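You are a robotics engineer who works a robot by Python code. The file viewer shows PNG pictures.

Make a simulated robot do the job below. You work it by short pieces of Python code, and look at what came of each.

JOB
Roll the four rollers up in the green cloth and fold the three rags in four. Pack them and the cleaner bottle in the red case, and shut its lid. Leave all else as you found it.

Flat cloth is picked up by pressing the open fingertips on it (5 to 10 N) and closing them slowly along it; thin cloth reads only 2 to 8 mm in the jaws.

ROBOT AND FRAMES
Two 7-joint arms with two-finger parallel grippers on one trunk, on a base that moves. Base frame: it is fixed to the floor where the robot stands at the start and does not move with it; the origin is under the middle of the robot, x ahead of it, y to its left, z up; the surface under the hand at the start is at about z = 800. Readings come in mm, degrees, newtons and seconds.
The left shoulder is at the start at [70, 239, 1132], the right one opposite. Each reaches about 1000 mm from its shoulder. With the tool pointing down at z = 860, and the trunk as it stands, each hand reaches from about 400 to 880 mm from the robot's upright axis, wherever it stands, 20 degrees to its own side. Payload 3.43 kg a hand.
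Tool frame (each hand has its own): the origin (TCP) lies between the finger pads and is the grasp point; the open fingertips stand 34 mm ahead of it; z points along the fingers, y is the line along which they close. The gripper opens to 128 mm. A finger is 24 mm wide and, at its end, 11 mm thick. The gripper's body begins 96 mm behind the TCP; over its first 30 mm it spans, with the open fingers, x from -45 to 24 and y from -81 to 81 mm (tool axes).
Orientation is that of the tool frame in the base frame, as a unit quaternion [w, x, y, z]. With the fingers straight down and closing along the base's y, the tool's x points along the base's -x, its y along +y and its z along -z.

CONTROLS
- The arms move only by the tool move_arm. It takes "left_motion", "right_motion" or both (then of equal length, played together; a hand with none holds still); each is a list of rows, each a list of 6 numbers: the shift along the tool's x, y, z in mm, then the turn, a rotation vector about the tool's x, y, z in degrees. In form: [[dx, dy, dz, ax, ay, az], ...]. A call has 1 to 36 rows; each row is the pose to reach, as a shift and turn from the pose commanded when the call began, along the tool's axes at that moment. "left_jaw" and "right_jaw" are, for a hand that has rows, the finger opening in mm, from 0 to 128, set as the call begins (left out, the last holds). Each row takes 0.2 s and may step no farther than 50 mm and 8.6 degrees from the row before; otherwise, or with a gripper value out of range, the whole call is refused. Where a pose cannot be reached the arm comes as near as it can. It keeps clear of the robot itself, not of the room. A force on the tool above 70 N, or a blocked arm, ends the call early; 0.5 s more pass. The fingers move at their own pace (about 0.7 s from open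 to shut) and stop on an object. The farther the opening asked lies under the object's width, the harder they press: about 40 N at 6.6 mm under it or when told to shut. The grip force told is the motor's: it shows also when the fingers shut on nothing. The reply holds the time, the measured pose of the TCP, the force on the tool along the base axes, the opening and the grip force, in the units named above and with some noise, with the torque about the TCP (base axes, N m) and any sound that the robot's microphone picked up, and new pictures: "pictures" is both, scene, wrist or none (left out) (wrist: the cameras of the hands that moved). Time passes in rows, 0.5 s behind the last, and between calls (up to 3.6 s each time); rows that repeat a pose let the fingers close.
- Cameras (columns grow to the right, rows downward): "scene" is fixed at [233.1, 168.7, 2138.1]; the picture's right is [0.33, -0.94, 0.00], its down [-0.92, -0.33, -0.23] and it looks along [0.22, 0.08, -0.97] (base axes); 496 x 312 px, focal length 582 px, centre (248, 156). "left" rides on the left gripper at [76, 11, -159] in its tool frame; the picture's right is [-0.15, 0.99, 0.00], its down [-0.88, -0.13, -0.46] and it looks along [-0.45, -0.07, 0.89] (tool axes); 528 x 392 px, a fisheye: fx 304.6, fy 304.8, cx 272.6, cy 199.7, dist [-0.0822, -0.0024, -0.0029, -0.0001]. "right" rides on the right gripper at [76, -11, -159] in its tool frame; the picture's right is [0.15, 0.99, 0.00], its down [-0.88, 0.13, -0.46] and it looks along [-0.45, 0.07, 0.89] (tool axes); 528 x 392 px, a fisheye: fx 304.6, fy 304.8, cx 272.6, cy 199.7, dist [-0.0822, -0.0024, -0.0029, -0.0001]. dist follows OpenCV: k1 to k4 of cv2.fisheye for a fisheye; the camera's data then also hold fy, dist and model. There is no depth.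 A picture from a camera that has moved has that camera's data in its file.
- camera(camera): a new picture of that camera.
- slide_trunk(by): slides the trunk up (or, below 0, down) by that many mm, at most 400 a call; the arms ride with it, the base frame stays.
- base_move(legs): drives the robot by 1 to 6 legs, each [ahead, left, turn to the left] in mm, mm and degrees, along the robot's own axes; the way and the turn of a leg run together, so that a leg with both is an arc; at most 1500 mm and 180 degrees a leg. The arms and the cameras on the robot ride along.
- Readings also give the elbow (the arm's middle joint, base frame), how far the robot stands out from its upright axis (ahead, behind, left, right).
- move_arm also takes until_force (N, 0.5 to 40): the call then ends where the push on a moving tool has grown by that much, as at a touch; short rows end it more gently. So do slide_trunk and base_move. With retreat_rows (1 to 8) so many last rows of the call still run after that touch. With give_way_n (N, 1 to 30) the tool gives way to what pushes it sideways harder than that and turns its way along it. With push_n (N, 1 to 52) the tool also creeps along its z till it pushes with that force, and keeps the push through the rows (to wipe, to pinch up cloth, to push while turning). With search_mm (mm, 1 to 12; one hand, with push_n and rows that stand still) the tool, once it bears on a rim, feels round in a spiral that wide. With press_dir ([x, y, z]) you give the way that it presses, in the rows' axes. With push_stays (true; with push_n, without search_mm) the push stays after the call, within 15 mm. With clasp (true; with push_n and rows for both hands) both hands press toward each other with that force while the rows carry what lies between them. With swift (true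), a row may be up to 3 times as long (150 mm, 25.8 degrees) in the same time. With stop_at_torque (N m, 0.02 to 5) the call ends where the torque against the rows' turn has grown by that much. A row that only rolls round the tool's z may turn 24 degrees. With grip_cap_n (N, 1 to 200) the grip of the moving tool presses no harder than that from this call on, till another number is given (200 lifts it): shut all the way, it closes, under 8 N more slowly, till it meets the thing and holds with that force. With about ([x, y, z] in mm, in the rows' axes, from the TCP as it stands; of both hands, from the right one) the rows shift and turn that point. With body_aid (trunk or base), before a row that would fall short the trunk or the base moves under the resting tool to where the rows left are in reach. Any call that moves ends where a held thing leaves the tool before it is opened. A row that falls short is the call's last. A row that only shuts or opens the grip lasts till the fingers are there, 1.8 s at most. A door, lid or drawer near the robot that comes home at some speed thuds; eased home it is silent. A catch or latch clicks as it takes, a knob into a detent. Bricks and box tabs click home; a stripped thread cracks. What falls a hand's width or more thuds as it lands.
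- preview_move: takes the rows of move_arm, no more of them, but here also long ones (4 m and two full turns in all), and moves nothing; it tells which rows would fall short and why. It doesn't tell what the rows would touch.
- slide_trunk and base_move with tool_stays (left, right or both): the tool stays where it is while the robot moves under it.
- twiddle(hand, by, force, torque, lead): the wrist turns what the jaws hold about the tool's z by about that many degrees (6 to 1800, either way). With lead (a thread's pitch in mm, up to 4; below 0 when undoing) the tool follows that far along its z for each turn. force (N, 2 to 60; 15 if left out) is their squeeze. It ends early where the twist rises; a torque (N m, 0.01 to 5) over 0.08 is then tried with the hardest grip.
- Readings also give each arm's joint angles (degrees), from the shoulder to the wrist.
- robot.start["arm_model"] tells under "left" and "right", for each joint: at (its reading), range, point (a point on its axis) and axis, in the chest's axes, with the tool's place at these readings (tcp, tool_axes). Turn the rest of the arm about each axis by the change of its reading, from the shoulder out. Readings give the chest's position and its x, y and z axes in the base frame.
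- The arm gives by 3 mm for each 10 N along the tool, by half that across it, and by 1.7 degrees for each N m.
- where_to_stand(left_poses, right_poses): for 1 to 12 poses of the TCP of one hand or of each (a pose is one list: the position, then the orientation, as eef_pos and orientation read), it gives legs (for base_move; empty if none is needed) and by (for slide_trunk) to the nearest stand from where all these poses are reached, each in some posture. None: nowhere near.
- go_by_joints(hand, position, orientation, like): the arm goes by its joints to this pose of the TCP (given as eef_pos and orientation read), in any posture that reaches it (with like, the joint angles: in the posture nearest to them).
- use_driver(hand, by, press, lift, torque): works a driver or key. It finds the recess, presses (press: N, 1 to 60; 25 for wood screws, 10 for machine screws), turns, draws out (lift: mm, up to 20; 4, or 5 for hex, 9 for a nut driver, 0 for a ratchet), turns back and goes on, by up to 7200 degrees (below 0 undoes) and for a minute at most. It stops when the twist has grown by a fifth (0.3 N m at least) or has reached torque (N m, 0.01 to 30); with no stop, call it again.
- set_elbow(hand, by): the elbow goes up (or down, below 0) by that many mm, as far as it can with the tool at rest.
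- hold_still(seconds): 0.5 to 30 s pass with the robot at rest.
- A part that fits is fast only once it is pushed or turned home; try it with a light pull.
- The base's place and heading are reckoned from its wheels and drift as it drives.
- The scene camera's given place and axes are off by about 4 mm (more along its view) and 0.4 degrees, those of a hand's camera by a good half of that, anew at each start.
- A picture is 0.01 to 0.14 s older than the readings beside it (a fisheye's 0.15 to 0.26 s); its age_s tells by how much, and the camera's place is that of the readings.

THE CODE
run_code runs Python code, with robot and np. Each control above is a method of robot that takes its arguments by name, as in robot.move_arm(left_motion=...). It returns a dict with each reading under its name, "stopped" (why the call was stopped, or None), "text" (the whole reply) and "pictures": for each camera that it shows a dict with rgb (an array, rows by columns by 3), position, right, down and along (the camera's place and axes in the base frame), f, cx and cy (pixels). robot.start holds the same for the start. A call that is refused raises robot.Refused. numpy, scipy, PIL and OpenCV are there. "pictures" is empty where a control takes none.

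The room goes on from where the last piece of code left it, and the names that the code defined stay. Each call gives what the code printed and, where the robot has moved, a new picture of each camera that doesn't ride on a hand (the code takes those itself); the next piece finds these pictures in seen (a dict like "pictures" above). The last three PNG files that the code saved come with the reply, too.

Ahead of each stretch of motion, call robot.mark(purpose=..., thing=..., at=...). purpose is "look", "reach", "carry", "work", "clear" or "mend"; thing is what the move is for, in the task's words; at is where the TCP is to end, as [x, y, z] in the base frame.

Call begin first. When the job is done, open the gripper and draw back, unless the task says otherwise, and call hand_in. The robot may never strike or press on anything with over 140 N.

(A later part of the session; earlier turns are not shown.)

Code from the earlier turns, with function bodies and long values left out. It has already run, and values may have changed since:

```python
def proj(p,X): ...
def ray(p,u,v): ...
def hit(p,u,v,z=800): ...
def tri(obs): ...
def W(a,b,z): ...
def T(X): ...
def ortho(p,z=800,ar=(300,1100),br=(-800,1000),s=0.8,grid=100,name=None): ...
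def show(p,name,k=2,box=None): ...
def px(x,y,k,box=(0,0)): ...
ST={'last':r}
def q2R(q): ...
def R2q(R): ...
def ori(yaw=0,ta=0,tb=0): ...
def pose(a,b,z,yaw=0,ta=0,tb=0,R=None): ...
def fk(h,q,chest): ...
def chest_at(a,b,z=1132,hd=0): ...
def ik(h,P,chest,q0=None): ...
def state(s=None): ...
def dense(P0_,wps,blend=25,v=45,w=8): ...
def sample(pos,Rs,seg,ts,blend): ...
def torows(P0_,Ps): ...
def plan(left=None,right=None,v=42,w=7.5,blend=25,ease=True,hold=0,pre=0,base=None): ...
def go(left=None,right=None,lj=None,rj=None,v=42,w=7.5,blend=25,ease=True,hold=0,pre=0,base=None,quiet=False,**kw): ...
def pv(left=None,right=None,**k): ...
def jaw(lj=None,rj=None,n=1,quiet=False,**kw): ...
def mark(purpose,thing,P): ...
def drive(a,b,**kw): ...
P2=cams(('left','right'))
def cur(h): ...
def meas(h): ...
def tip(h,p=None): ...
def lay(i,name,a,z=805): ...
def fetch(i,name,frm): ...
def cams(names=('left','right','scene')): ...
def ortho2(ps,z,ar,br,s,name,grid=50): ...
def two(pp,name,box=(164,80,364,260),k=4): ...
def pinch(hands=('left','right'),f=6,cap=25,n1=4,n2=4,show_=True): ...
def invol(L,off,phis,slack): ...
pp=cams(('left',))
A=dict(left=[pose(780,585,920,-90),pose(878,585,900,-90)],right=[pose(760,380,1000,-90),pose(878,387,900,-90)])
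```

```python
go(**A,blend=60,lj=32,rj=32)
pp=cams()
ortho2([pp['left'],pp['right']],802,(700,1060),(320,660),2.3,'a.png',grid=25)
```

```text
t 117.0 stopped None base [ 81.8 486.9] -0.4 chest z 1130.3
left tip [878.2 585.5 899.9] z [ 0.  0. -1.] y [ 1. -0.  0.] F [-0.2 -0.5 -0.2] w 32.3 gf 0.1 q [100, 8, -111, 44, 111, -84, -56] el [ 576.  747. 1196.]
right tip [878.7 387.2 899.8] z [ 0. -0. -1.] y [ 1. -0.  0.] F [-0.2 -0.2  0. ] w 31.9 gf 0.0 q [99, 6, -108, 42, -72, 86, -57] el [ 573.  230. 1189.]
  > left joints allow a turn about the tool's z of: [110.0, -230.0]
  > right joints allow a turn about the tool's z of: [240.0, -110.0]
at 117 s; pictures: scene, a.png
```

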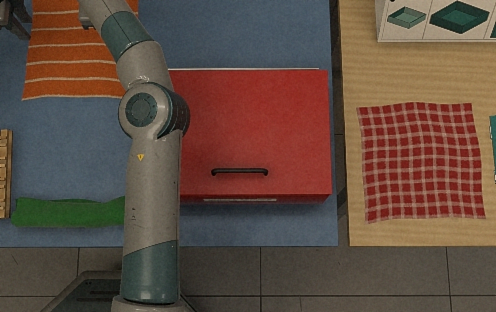

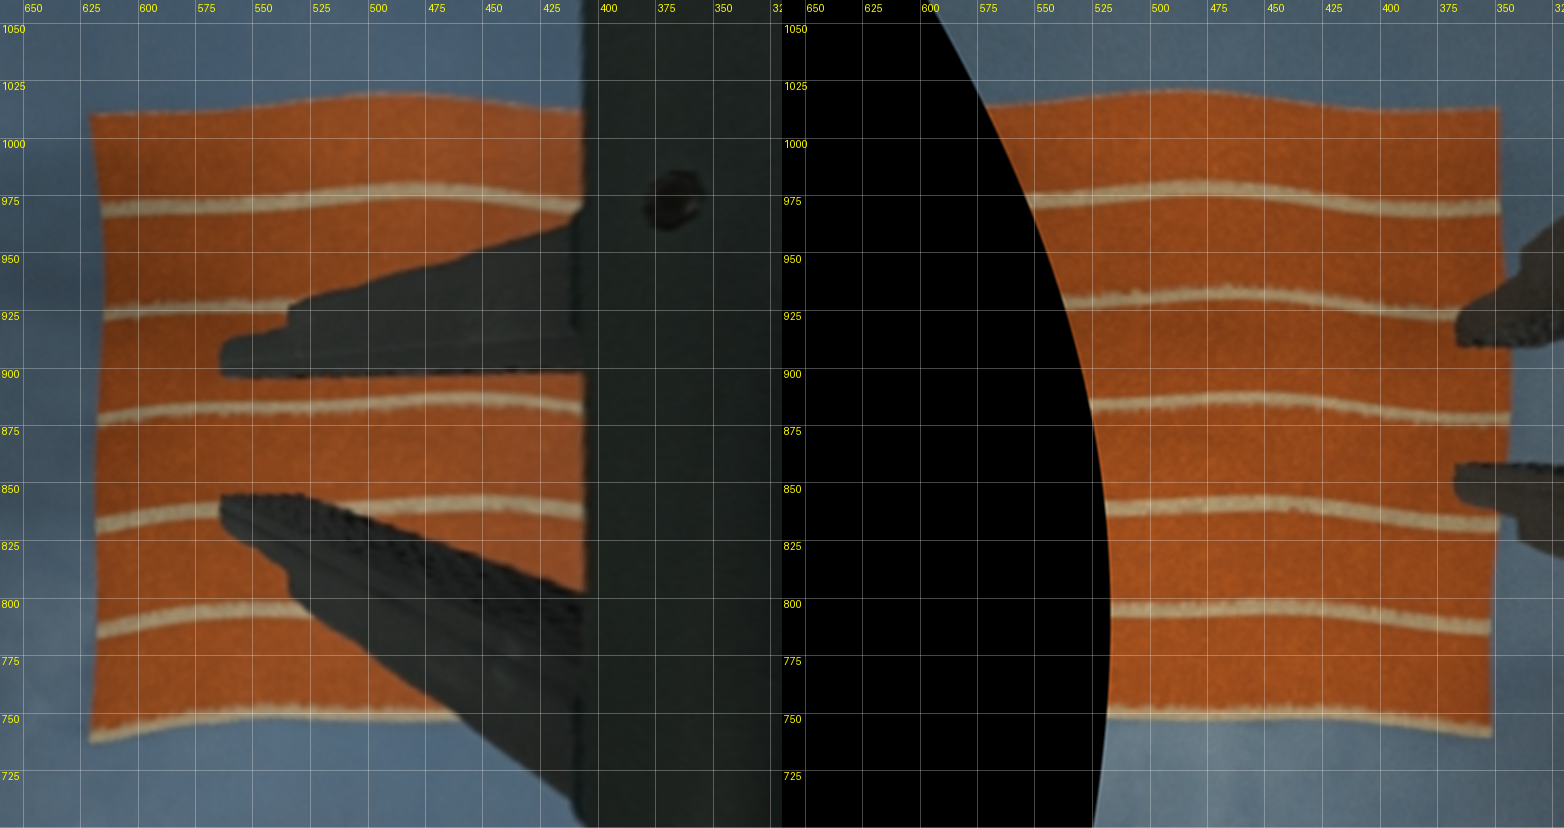

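```python
go(left=[pose(878,585,804,-90)],right=[pose(878.5,380,804,-90)],v=30,quiet=True)
mark('work','orange rag',pose(878,585,801,-90))
r=pinch(f=7)
if min(r['left_gripper_width'],r['right_gripper_width'])>0.8:
    go(left=[pose(878,586,880,-90),pose(878,587,955,-90,10)],right=[pose(878,379,880,-90),pose(878,378,955,-90,10)],v=25)
pp=cams()
two(pp,'a.png',(0,0,528,300),1.55)
```

```text
pressed [(array([878.1, 583.9, 802. ]), 7.9), (array([877.6, 379.6, 801.2]), 7.3)] None
t 121.8 stopped None base [ 81.9 487. ] -0.4 chest z 1129.7
left tip [878.5 583.9 802. ] z [ 0. -0. -1.] y [1. 0. 0.] F [-0.3  0.1  7.4] w 2.3 gf 24.3 q [93, 7, -112, 42, 108, -77, -56] el [ 581.  740. 1138.]
right tip [877.7 380.  801.2] z [-0.  0. -1.] y [ 1.    0.01 -0.  ] F [-1.1  0.7  6.2] w 2.1 gf 24.3 q [92, 6, -109, 41, -74, 79, -58] el [ 577.  227. 1131.]
  > left joints allow a turn about the tool's z of: [110.0, -230.0]
  > right joints allow a turn about the tool's z of: [230.0, -110.0]
t 124.0 stopped None base [ 81.8 486.9] -0.4 chest z 1130.0
left tip [877.7 586.2 953.1] z [ 0.17 -0.01 -0.99] y [ 0.99 -0.01  0.17] F [-0.  -3.6 -1.4] w 2.3 gf 24.2 q [108, 14, -112, 61, 106, -76, -46] el [ 559.  797. 1247.]
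right tip [877.3 379.  953.5] z [ 0.17  0.01 -0.98] y [ 0.98 -0.    0.17] F [0.7 2.7 0. ] w 2.1 gf 24.6 q [106, 14, -107, 61, -77, 79, -46] el [ 558.  169. 1235.]
  > left joints allow a turn about the tool's z of: [120.0, -230.0]
  > right joints allow a turn about the tool's z of: [230.0, -120.0]
at 124 s; pictures: scene, a.png
```

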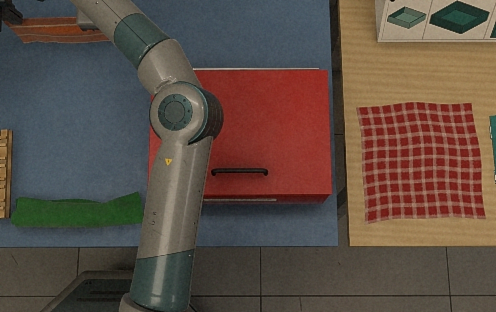

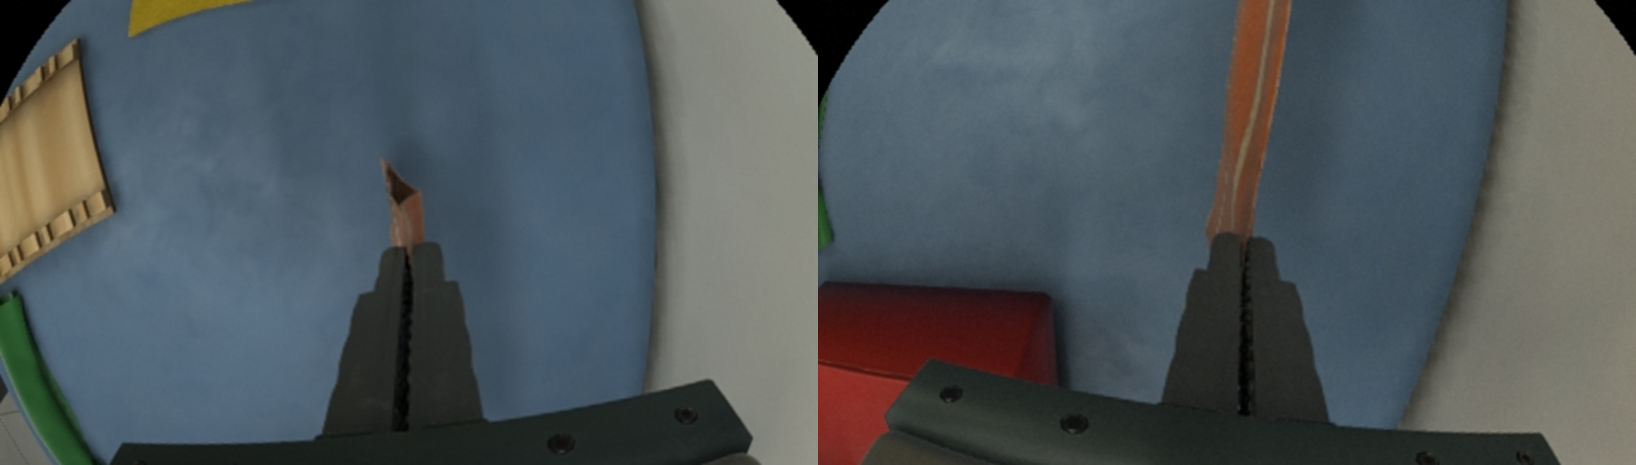

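```python
path=[(868,926,12),(820,885,20),(760,842,30),(722,818,35),(712,810,35)]
A=dict(left=[pose(a,585.5,z,-90,t) for a,z,t in path],right=[pose(a,379.5,z,-90,t) for a,z,t in path])
pv(**A,v=20)
mark('work','orange rag',A['left'][-1])
go(**A,v=20,blend=15)
pp=cams()
two(pp,'a.png',(0,0,528,300),1.55)
ortho2([pp['left'],pp['right']],804,(640,900),(320,660),2.3,'b.png',grid=25)
```

```text
every row is in reach
t 128.6 stopped None base [ 81.8 486.9] -0.4 chest z 1130.1
left tip [711.3 585.9 809.7] z [ 0.58  0.01 -0.82] y [0.82 0.   0.58] F [ 2.1 -3.3 -2.3] w 2.3 gf 24.6 q [104, 24, -125, 122, 47, -68, 24] el [ 548.  871. 1212.]
right tip [711.6 379.3 810.3] z [ 0.57 -0.   -0.82] y [0.82 0.   0.57] F [1.3 1.3 1.3] w 2.1 gf 24.6 q [102, 26, -121, 122, -132, 70, 19] el [ 539.   81. 1193.]
  > left joints allow a turn about the tool's z of: [210.0, -250.0]
  > right joints allow a turn about the tool's z of: [210.0, -210.0]
at 129 s; pictures: scene, a.png, b.png
```

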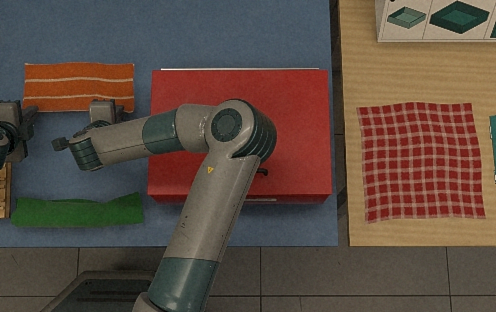

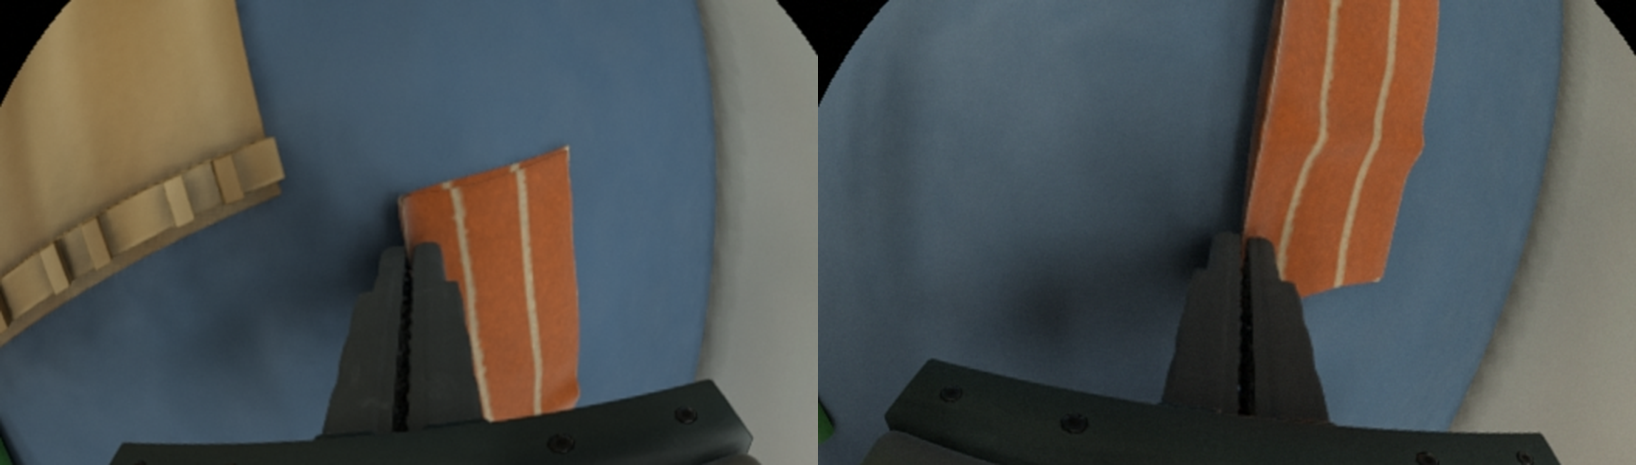

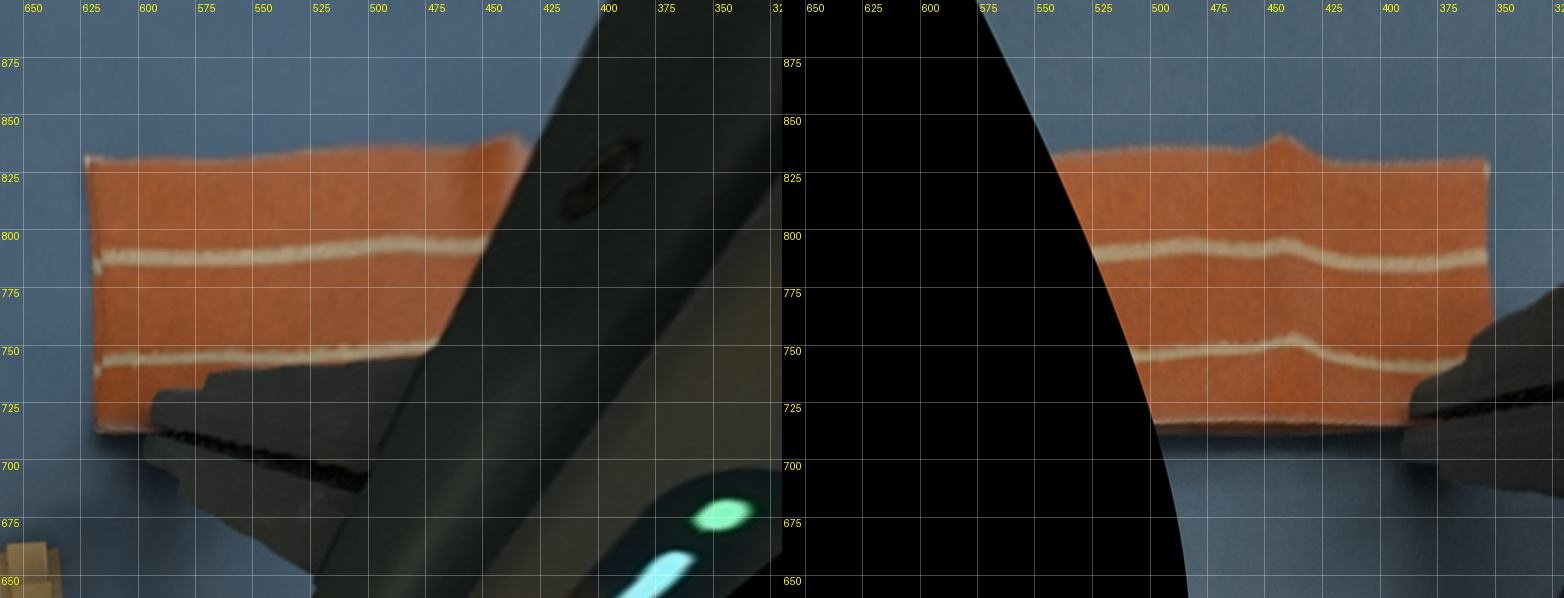

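```python
mark('clear','orange rag',pose(680,585,830,-90,30))
go(left=[pose(695,585.5,813,-90,33),pose(680,585.5,835,-90,28)],right=[pose(695,379.5,813,-90,33),pose(680,379.5,835,-90,28)],lj=10,rj=10,v=15,pre=1,blend=8,quiet=True,grip_cap_n=200)
mark('reach','orange rag',pose(767,486,803,0))
A=dict(left=[pose(690,570,880,-70,20),pose(740,520,890,-30,8),pose(767,486,870,0,0)],right=[pose(660,365,990,-90,15),pose(600,270,1030,-90,5),pose(570,230,1035,-90,0)])
go(**A,lj=36,blend=40)
pp=cams()
ortho(pp['left'],804,(640,900),(320,660),3.5,25,'a.png')
ortho(pp['scene'],804,(640,900),(320,660),3.5,25,'b.png')
```

```text
t 135.4 stopped None base [ 81.8 486.9] -0.4 chest z 1130.4
left tip [767.5 486.  869.7] z [-0.01  0.   -1.  ] y [0. 1. 0.] F [-0.2  0.1  0. ] w 36.3 gf 0.0 q [103, 9, -111, 73, 109, -76, 60] el [ 572.  756. 1215.]
right tip [ 568.9  230.5 1034.9] z [ 0.  0. -1.] y [1. 0. 0.] F [ 0.1  0.1 -0.1] w 10.1 gf 0.0 q [127, 50, -109, 119, -65, 88, -25] el [ 392.  -61. 1305.]
  > left joints allow a turn about the tool's z of: [230.0, -130.0]
  > right joints allow a turn about the tool's z of: [210.0, -150.0]
at 135 s; pictures: scene, a.png, b.png
```

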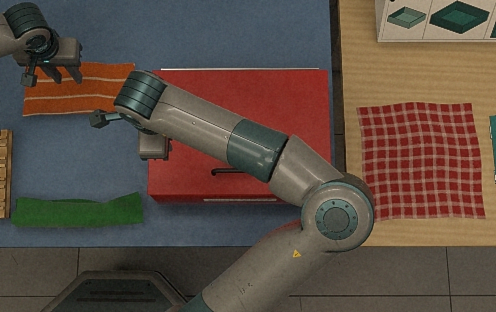

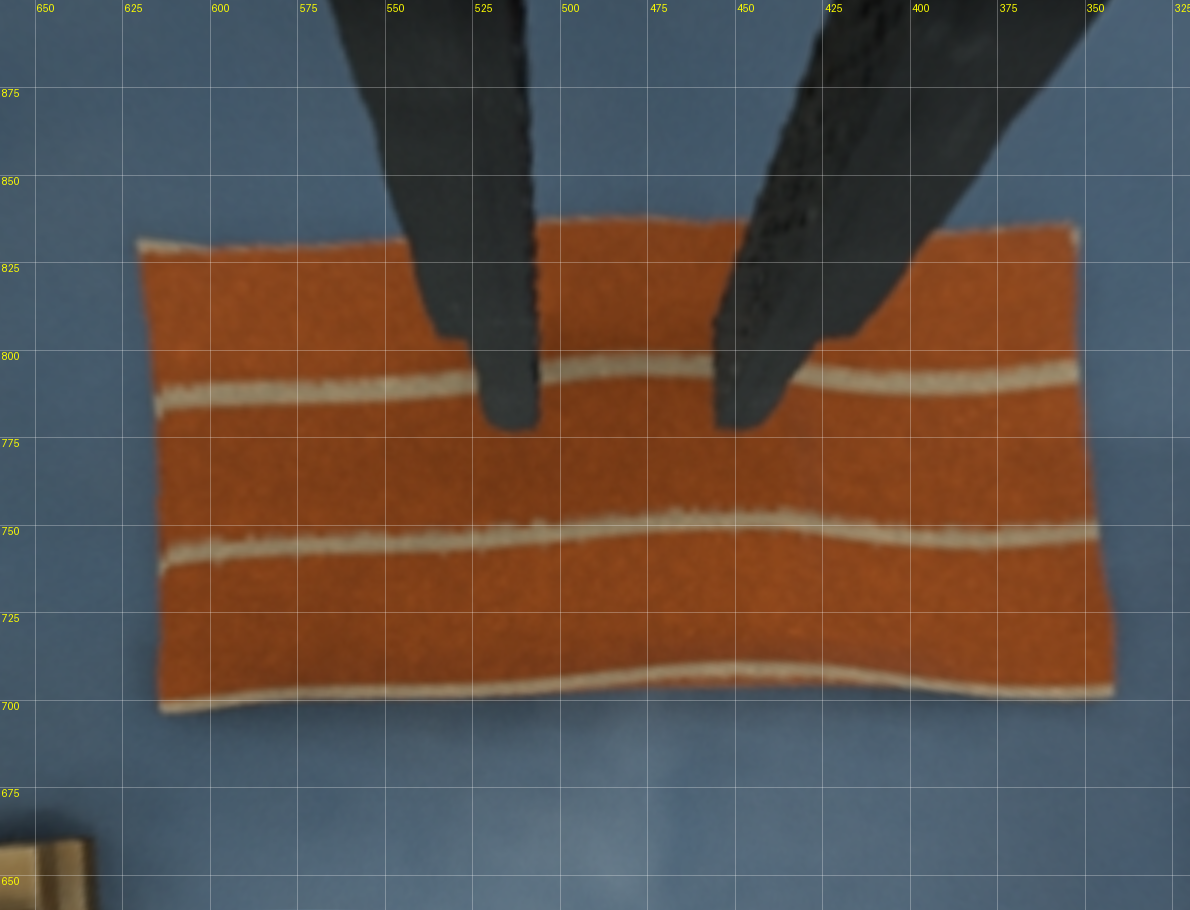

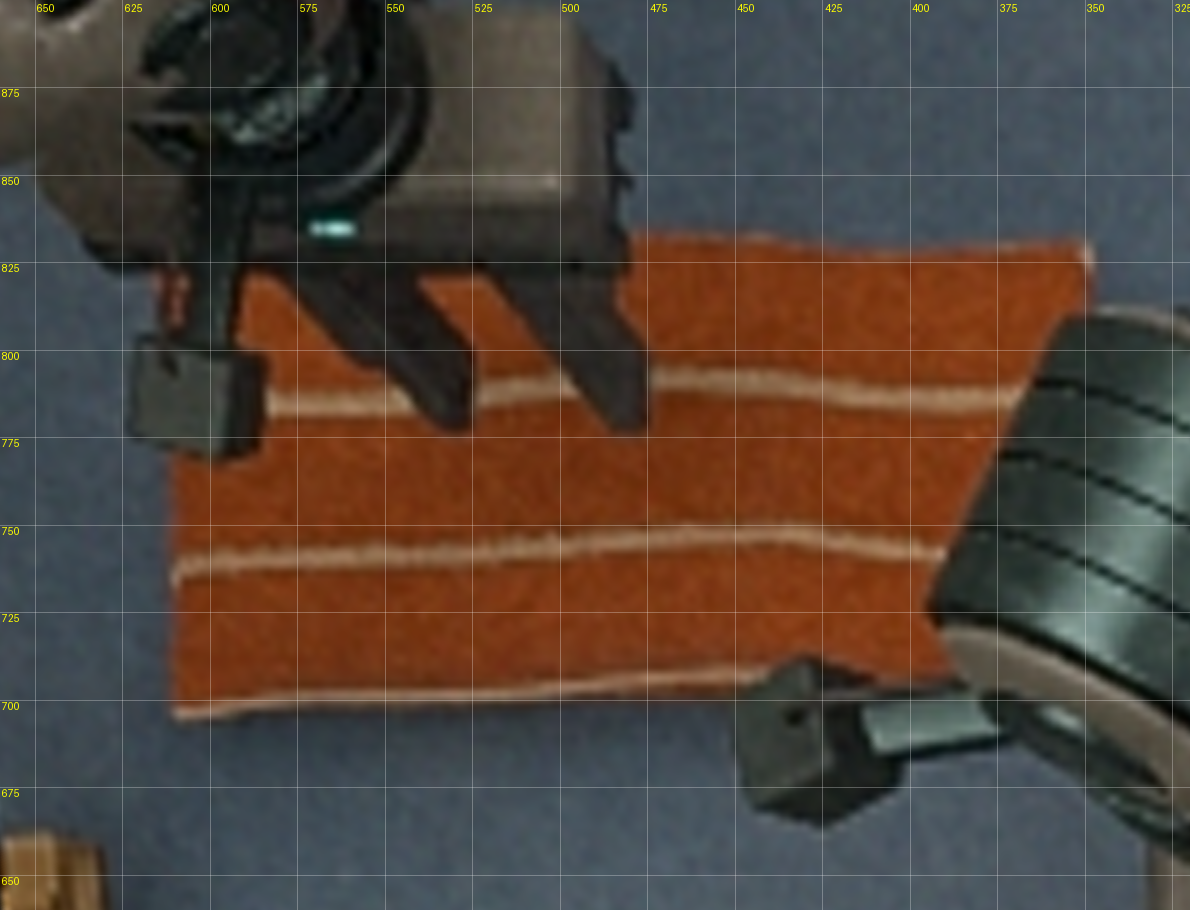

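```python
go(left=[pose(769,482,805.5,1)],v=28,quiet=True)
mark('work','orange rag',pose(769,482,802,1))
r=pinch(('left',),f=8)
pp=cams()
show(pp['left'],'a.png',2.5,(60,0,460,300))
```

```text
pressed [(array([769.1, 481.9, 802.6]), 9.7)] None
t 139.8 stopped None base [ 81.8 486.9] -0.4 chest z 1129.7
left tip [769.4 481.8 802.9] z [ 0.01 -0.01 -1.  ] y [-0.02  1.   -0.01] F [0.4 0.4 6.9] w 3.2 gf 24.7 q [98, 8, -114, 72, 105, -70, 62] el [ 578.  749. 1177.]
right tip [ 568.7  230.7 1035. ] z [ 0.  0. -1.] y [1. 0. 0.] F [0.2 0.  0. ] w 10.1 gf 0.0 q [127, 49, -109, 119, -65, 88, -25] el [ 392.  -61. 1305.]
  > left joints allow a turn about the tool's z of: [230.0, -120.0]
at 140 s; pictures: scene, a.png
```

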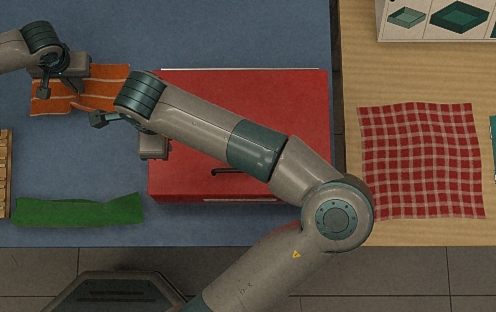

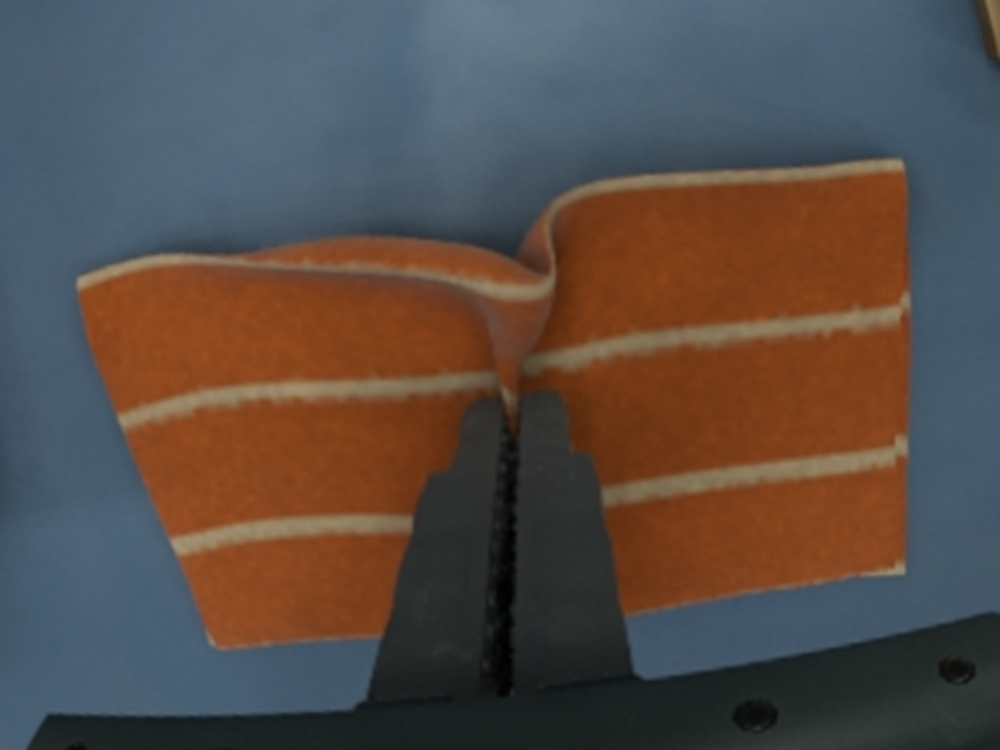

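```python
go(left=[pose(769,482,900,1),pose(769,500,945,1),pose(769,585,945,0,0,-10)],v=22,blend=30)
pp=cams()
two(pp,'a.png',(0,0,528,300),1.55)
show(pp['scene'],'b.png',7,(0,0,160,130))
```

```text
t 142.8 stopped None base [ 81.8 486.9] -0.4 chest z 1129.5
left tip [769.6 584.6 943.3] z [-0.01 -0.17 -0.99] y [-0.    0.99 -0.17] F [-0.3 -0.4 -0.4] w 3.0 gf 24.8 q [107, 26, -107, 81, 113, -76, 51] el [ 538.  879. 1240.]
right tip [ 569.  231. 1035.] z [ 0.  0. -1.] y [1. 0. 0.] F [ 0.4 -0.4  0.2] w 10.1 gf 0.0 q [127, 50, -109, 119, -65, 88, -25] el [ 392.  -62. 1305.]
  > left joints allow a turn about the tool's z of: [220.0, -140.0]
at 143 s; pictures: scene, a.png, b.png
```

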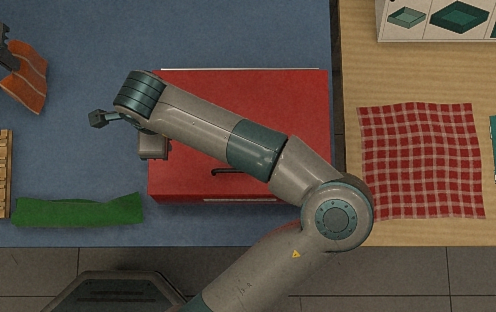

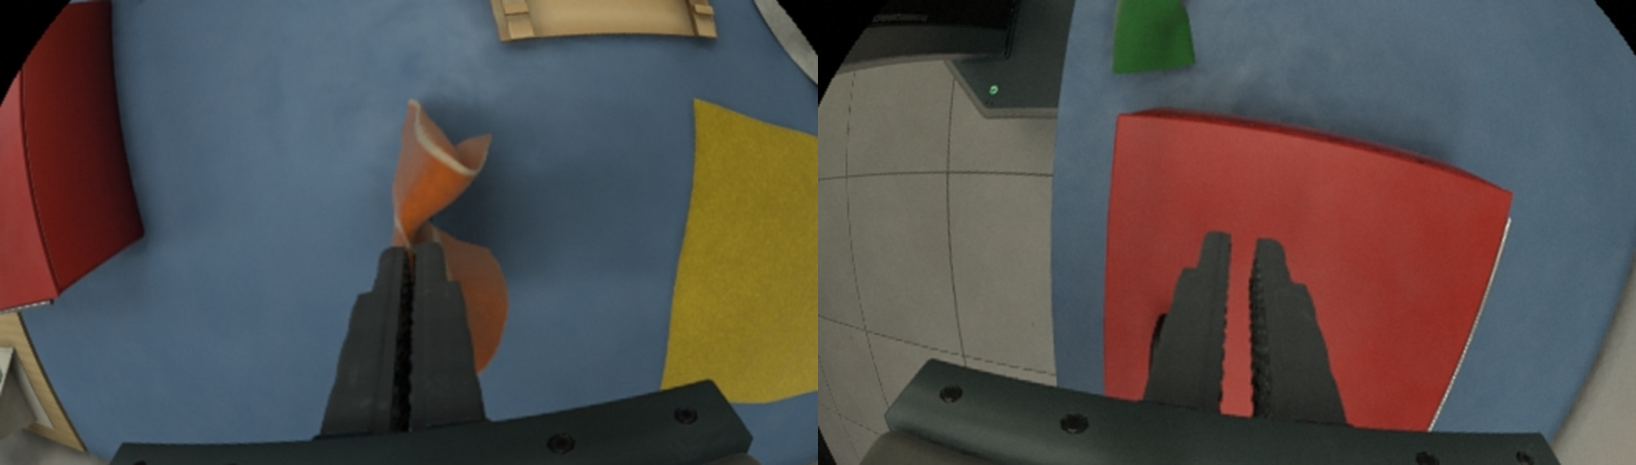

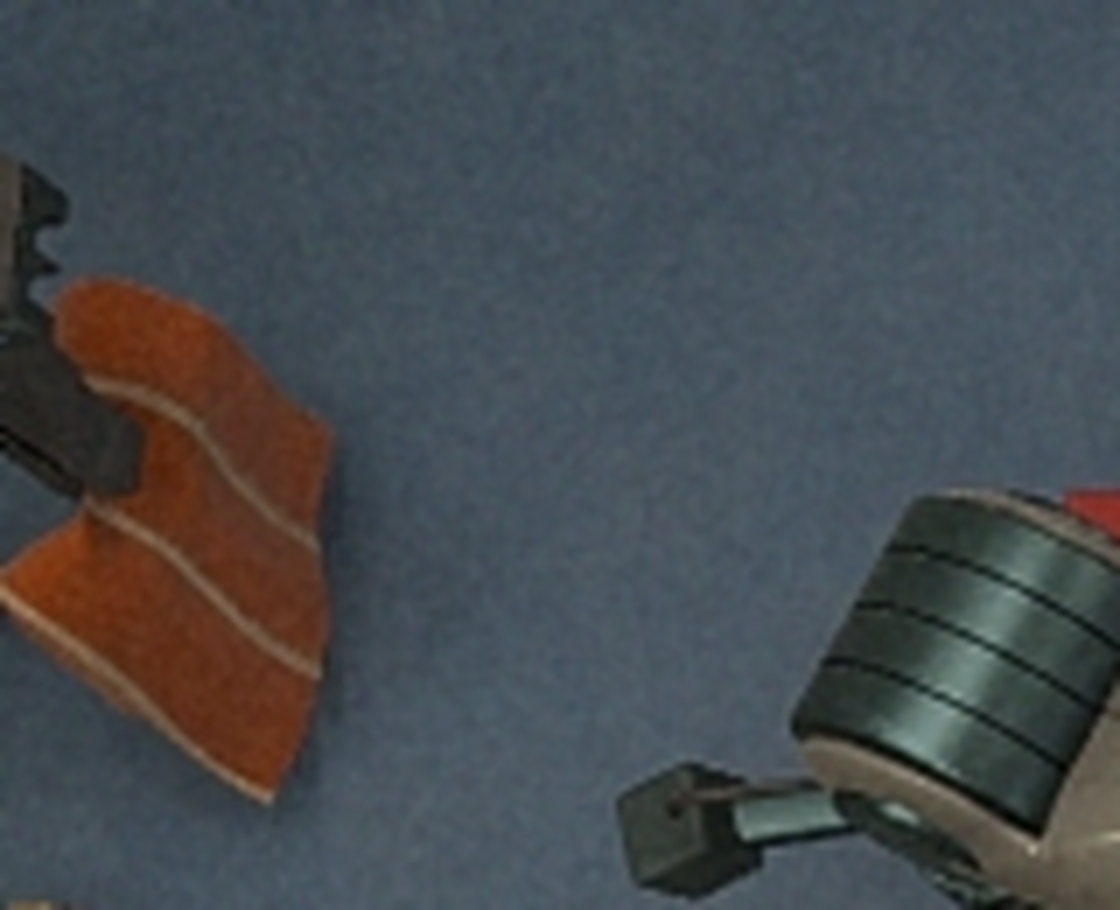

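```python
path=[(596,922,-14),(645,882,-22),(700,843,-30),(728,820,-35),(738,813,-35)]
A=dict(left=[pose(769,b,z,0,0,t) for b,z,t in path])
mark('work','orange rag',A['left'][-1])
go(**A,v=20,blend=15)
pp=cams()
show(pp['left'],'a.png',2.5,(60,0,460,300))
ortho(pp['left'],806,(660,900),(560,820),3.5,25,'b.png')
```

```text
t 146.4 stopped None base [ 81.8 486.9] -0.4 chest z 1128.2
left tip [769.7 737.8 813.3] z [ 0.   -0.57 -0.82] y [ 0.01  0.82 -0.57] F [ 0.7 -1.   0. ] w 3.0 gf 24.8 q [86, 49, -98, 77, 124, -64, 17] el [ 461. 1023. 1104.]
right tip [ 568.8  232.  1035.2] z [ 0.  0. -1.] y [1. 0. 0.] F [ 0.4 -0.4  0.2] w 10.1 gf 0.1 q [127, 49, -109, 119, -65, 88, -25] el [ 392.  -61. 1304.]
  > left joints allow a turn about the tool's z of: [190.0, -170.0]
at 146 s; pictures: scene, a.png, b.png
```

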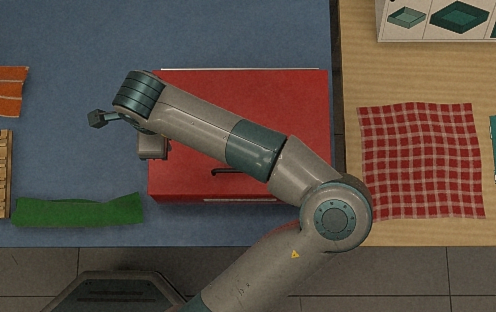

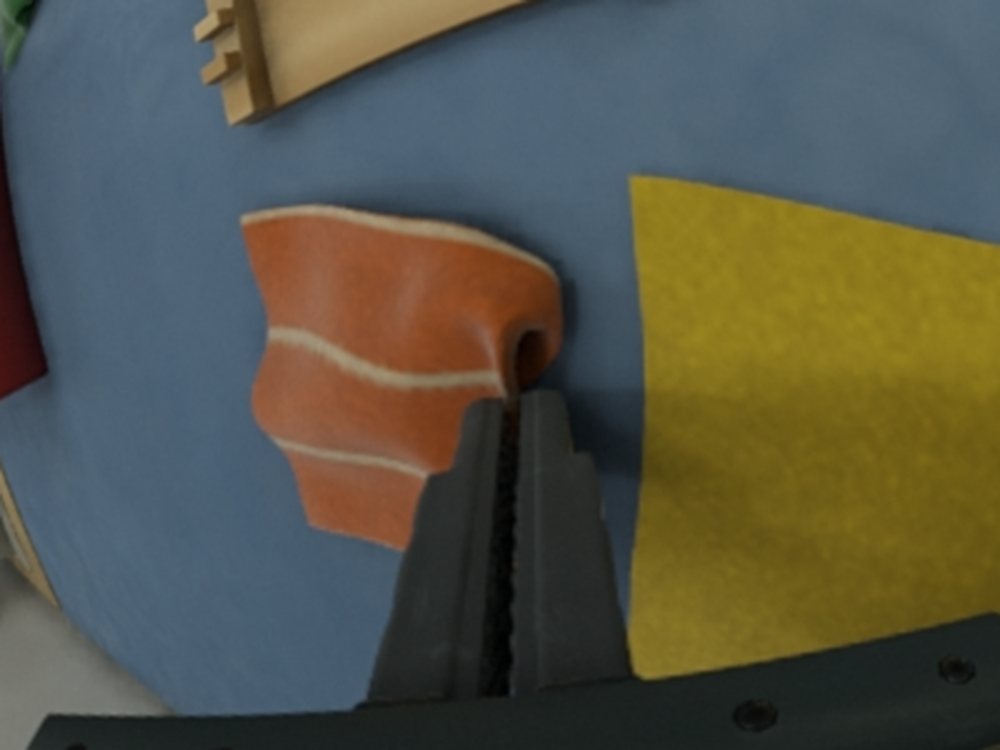

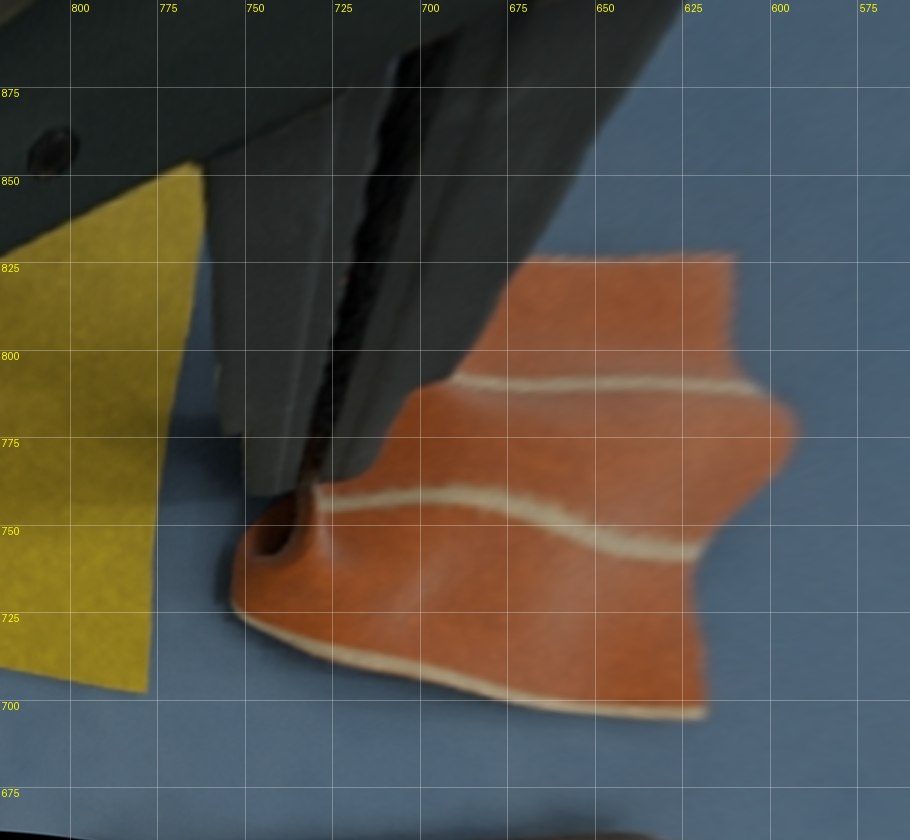

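```python
mark('clear','orange rag',pose(765,760,900,0,0,-10))
go(left=[pose(769,755,816,0,0,-33),pose(769,768,840,0,0,-28),pose(760,775,900,0,0,-10)],lj=12,v=20,pre=1,blend=10,grip_cap_n=200)
pp=cams()
show(pp['left'],'a.png',2.5,(60,0,460,300))
ortho(pp['left'],806,(660,900),(560,820),3.5,25,'b.png')
show(pp['scene'],'c.png',9,(0,40,100,130))
```

```text
t 148.9 stopped None base [ 81.8 486.9] -0.4 chest z 1130.0
left tip [759.9 774.8 899.9] z [ 0.   -0.18 -0.98] y [-0.01  0.98 -0.18] F [-0.3 -0.2  0. ] w 12.2 gf 0.1 q [103, 45, -106, 85, 108, -78, 38] el [ 470. 1006. 1196.]
right tip [ 568.9  231.8 1035.1] z [ 0.  0. -1.] y [1. 0. 0.] F [ 0.2 -0.2 -0.1] w 10.1 gf 0.1 q [127, 49, -109, 119, -65, 88, -25] el [ 392.  -61. 1305.]
  > left joints allow a turn about the tool's z of: [210.0, -150.0]
at 149 s; pictures: scene, a.png, b.png, c.png
```

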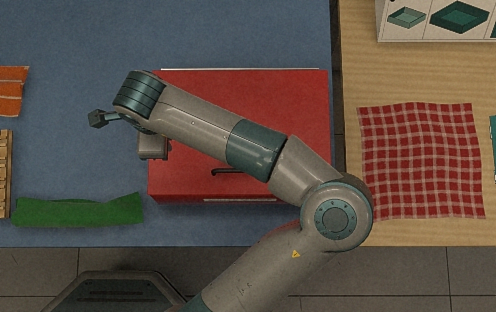

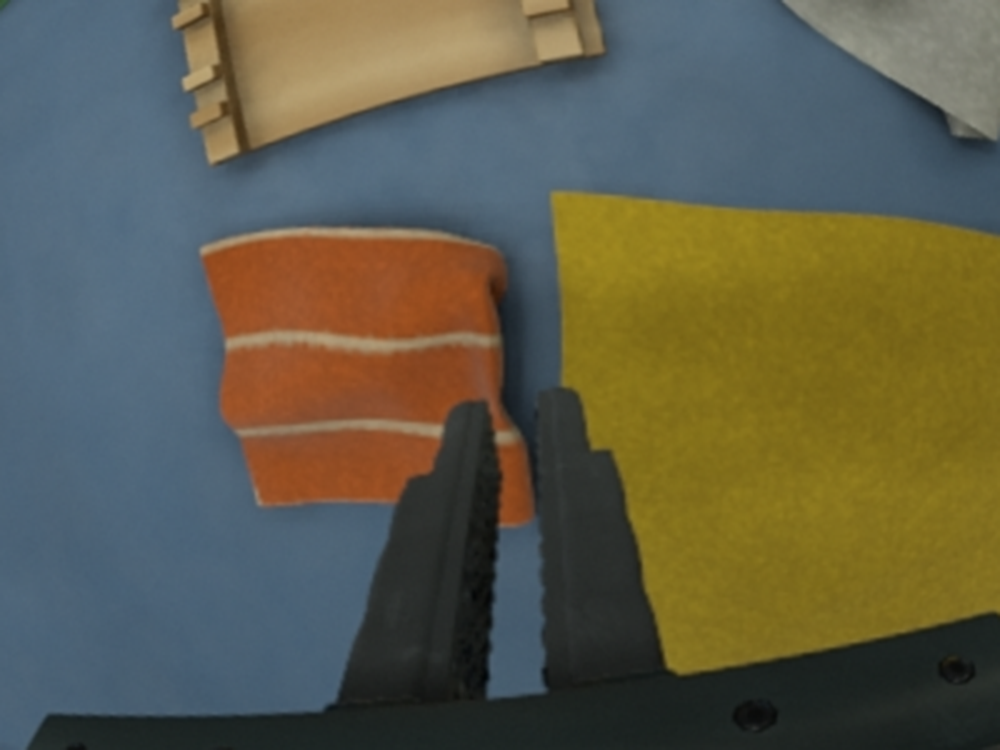

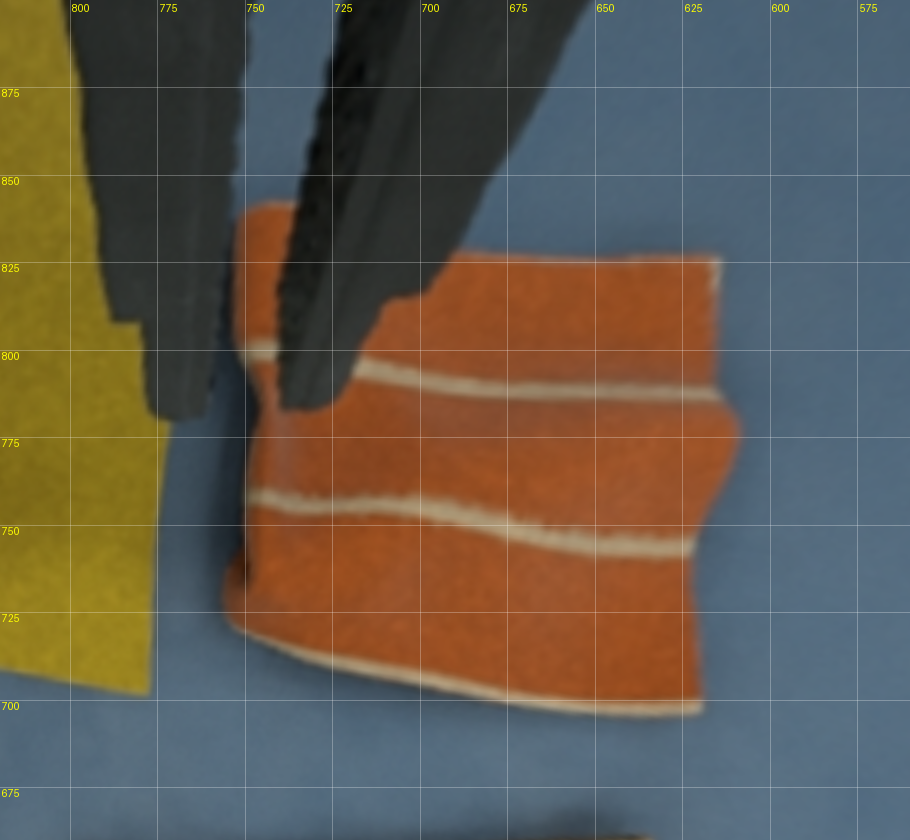

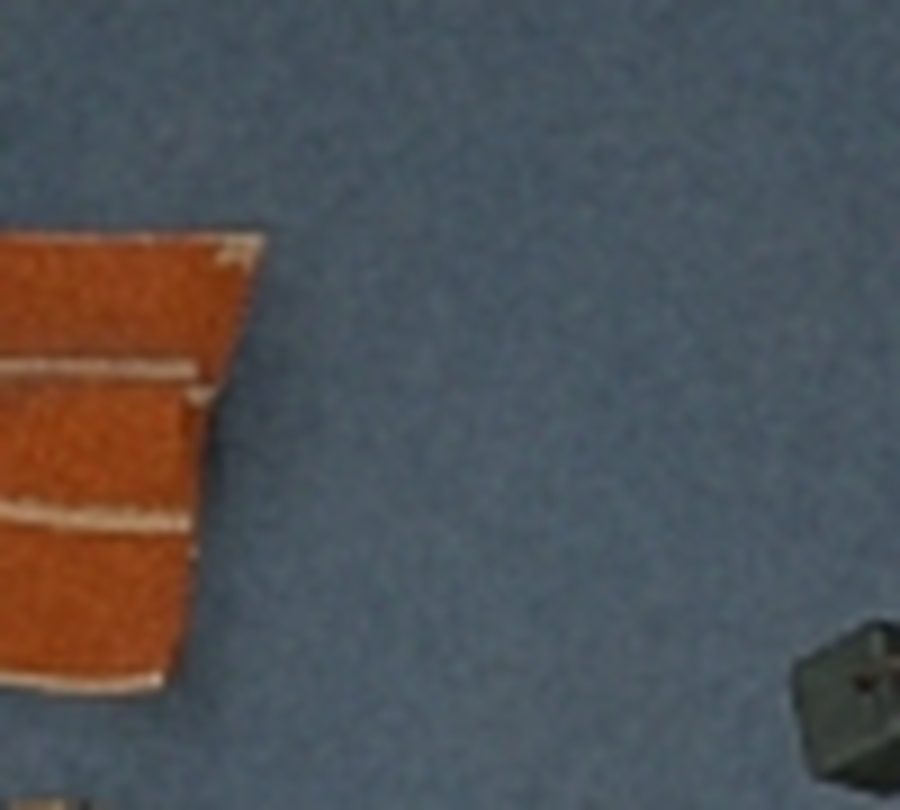

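```python
mark('reach','yellow rag',pose(842,1000,803,-90))
go(left=[pose(800,690,930,-45),pose(842,590,920,-90)],right=[pose(720,360,1020,-90),pose(842,385,920,-90)],lj=32,rj=32,blend=60,quiet=True)
drive(80,900)
pp=cams()
ortho2([pp['left'],pp['right']],802,(660,1020),(730,1070),2.3,'a.png',grid=25)
two(pp,'b.png',(0,0,528,300),1.55)
```

```text
t 155.8 stopped None base [ 77.4 903.4] 0.5 chest z 1130.5
left tip [ 837.  1020.2  919.1] z [-0.  0. -1.] y [ 1.    0.01 -0.  ] F [-0.1  0.1  0.2] w 32.1 gf 0.1 q [100, 14, -101, 59, 103, -88, -47] el [ 563. 1224. 1199.]
right tip [841.9 813.7 920.6] z [ 0. -0. -1.] y [1.   0.01 0.  ] F [ 0.2 -0.1 -0.2] w 32.1 gf 0.1 q [104, 12, -110, 57, -70, 83, -48] el [ 566.  610. 1221.]
at 156 s; pictures: scene, a.png, b.png
```

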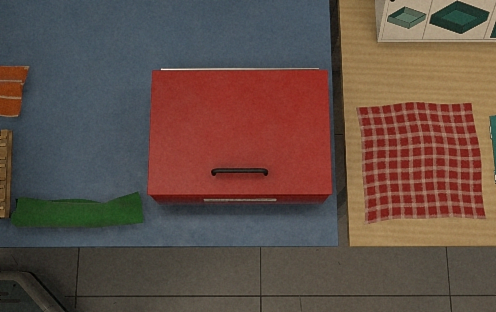

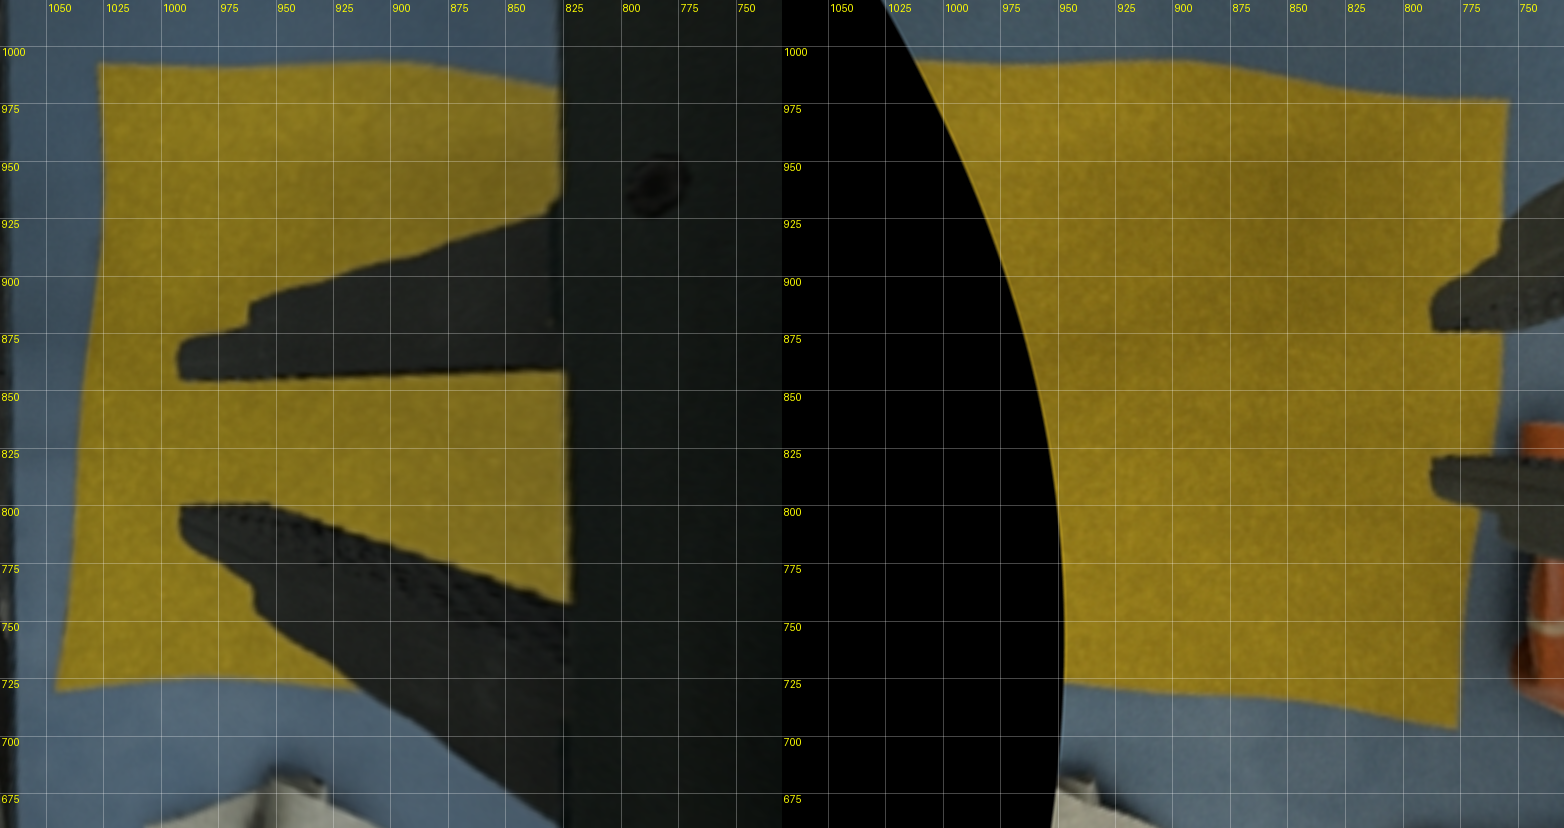

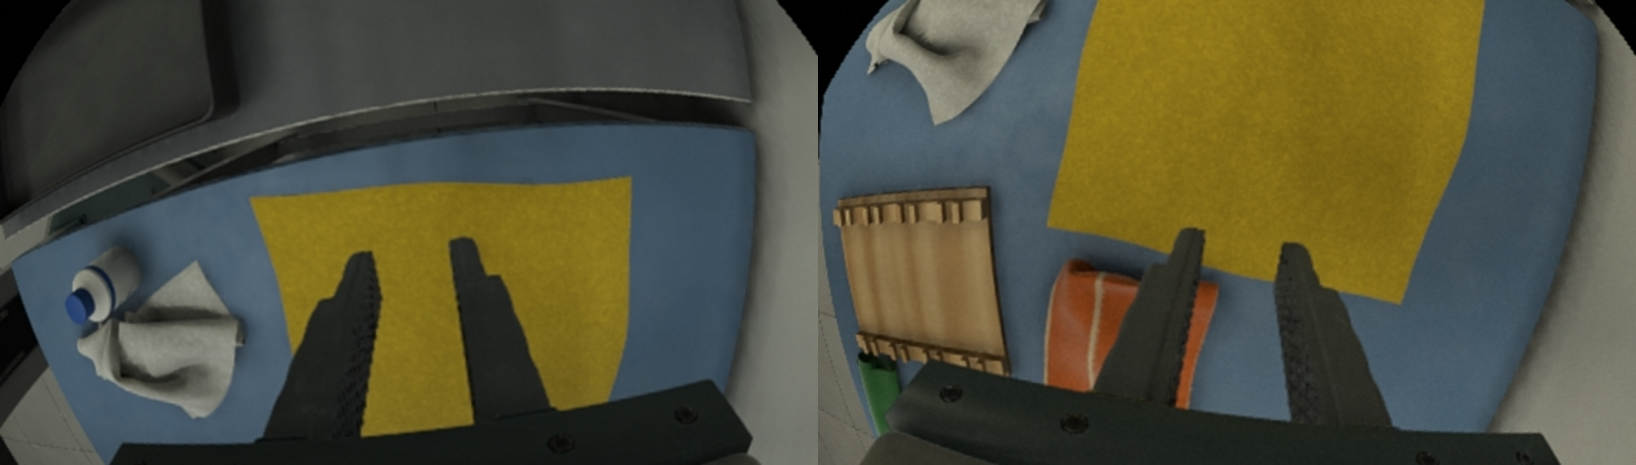

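```python
P5=dict(pp)
show(pp['left'],'a.png',6,(20,130,190,290))
show(P2['left'],'b.png',6,(180,100,350,260))
show(pp['right'],'c.png',6,(0,0,170,110))
```

```text
at 156 s; pictures: a.png, b.png, c.png
```

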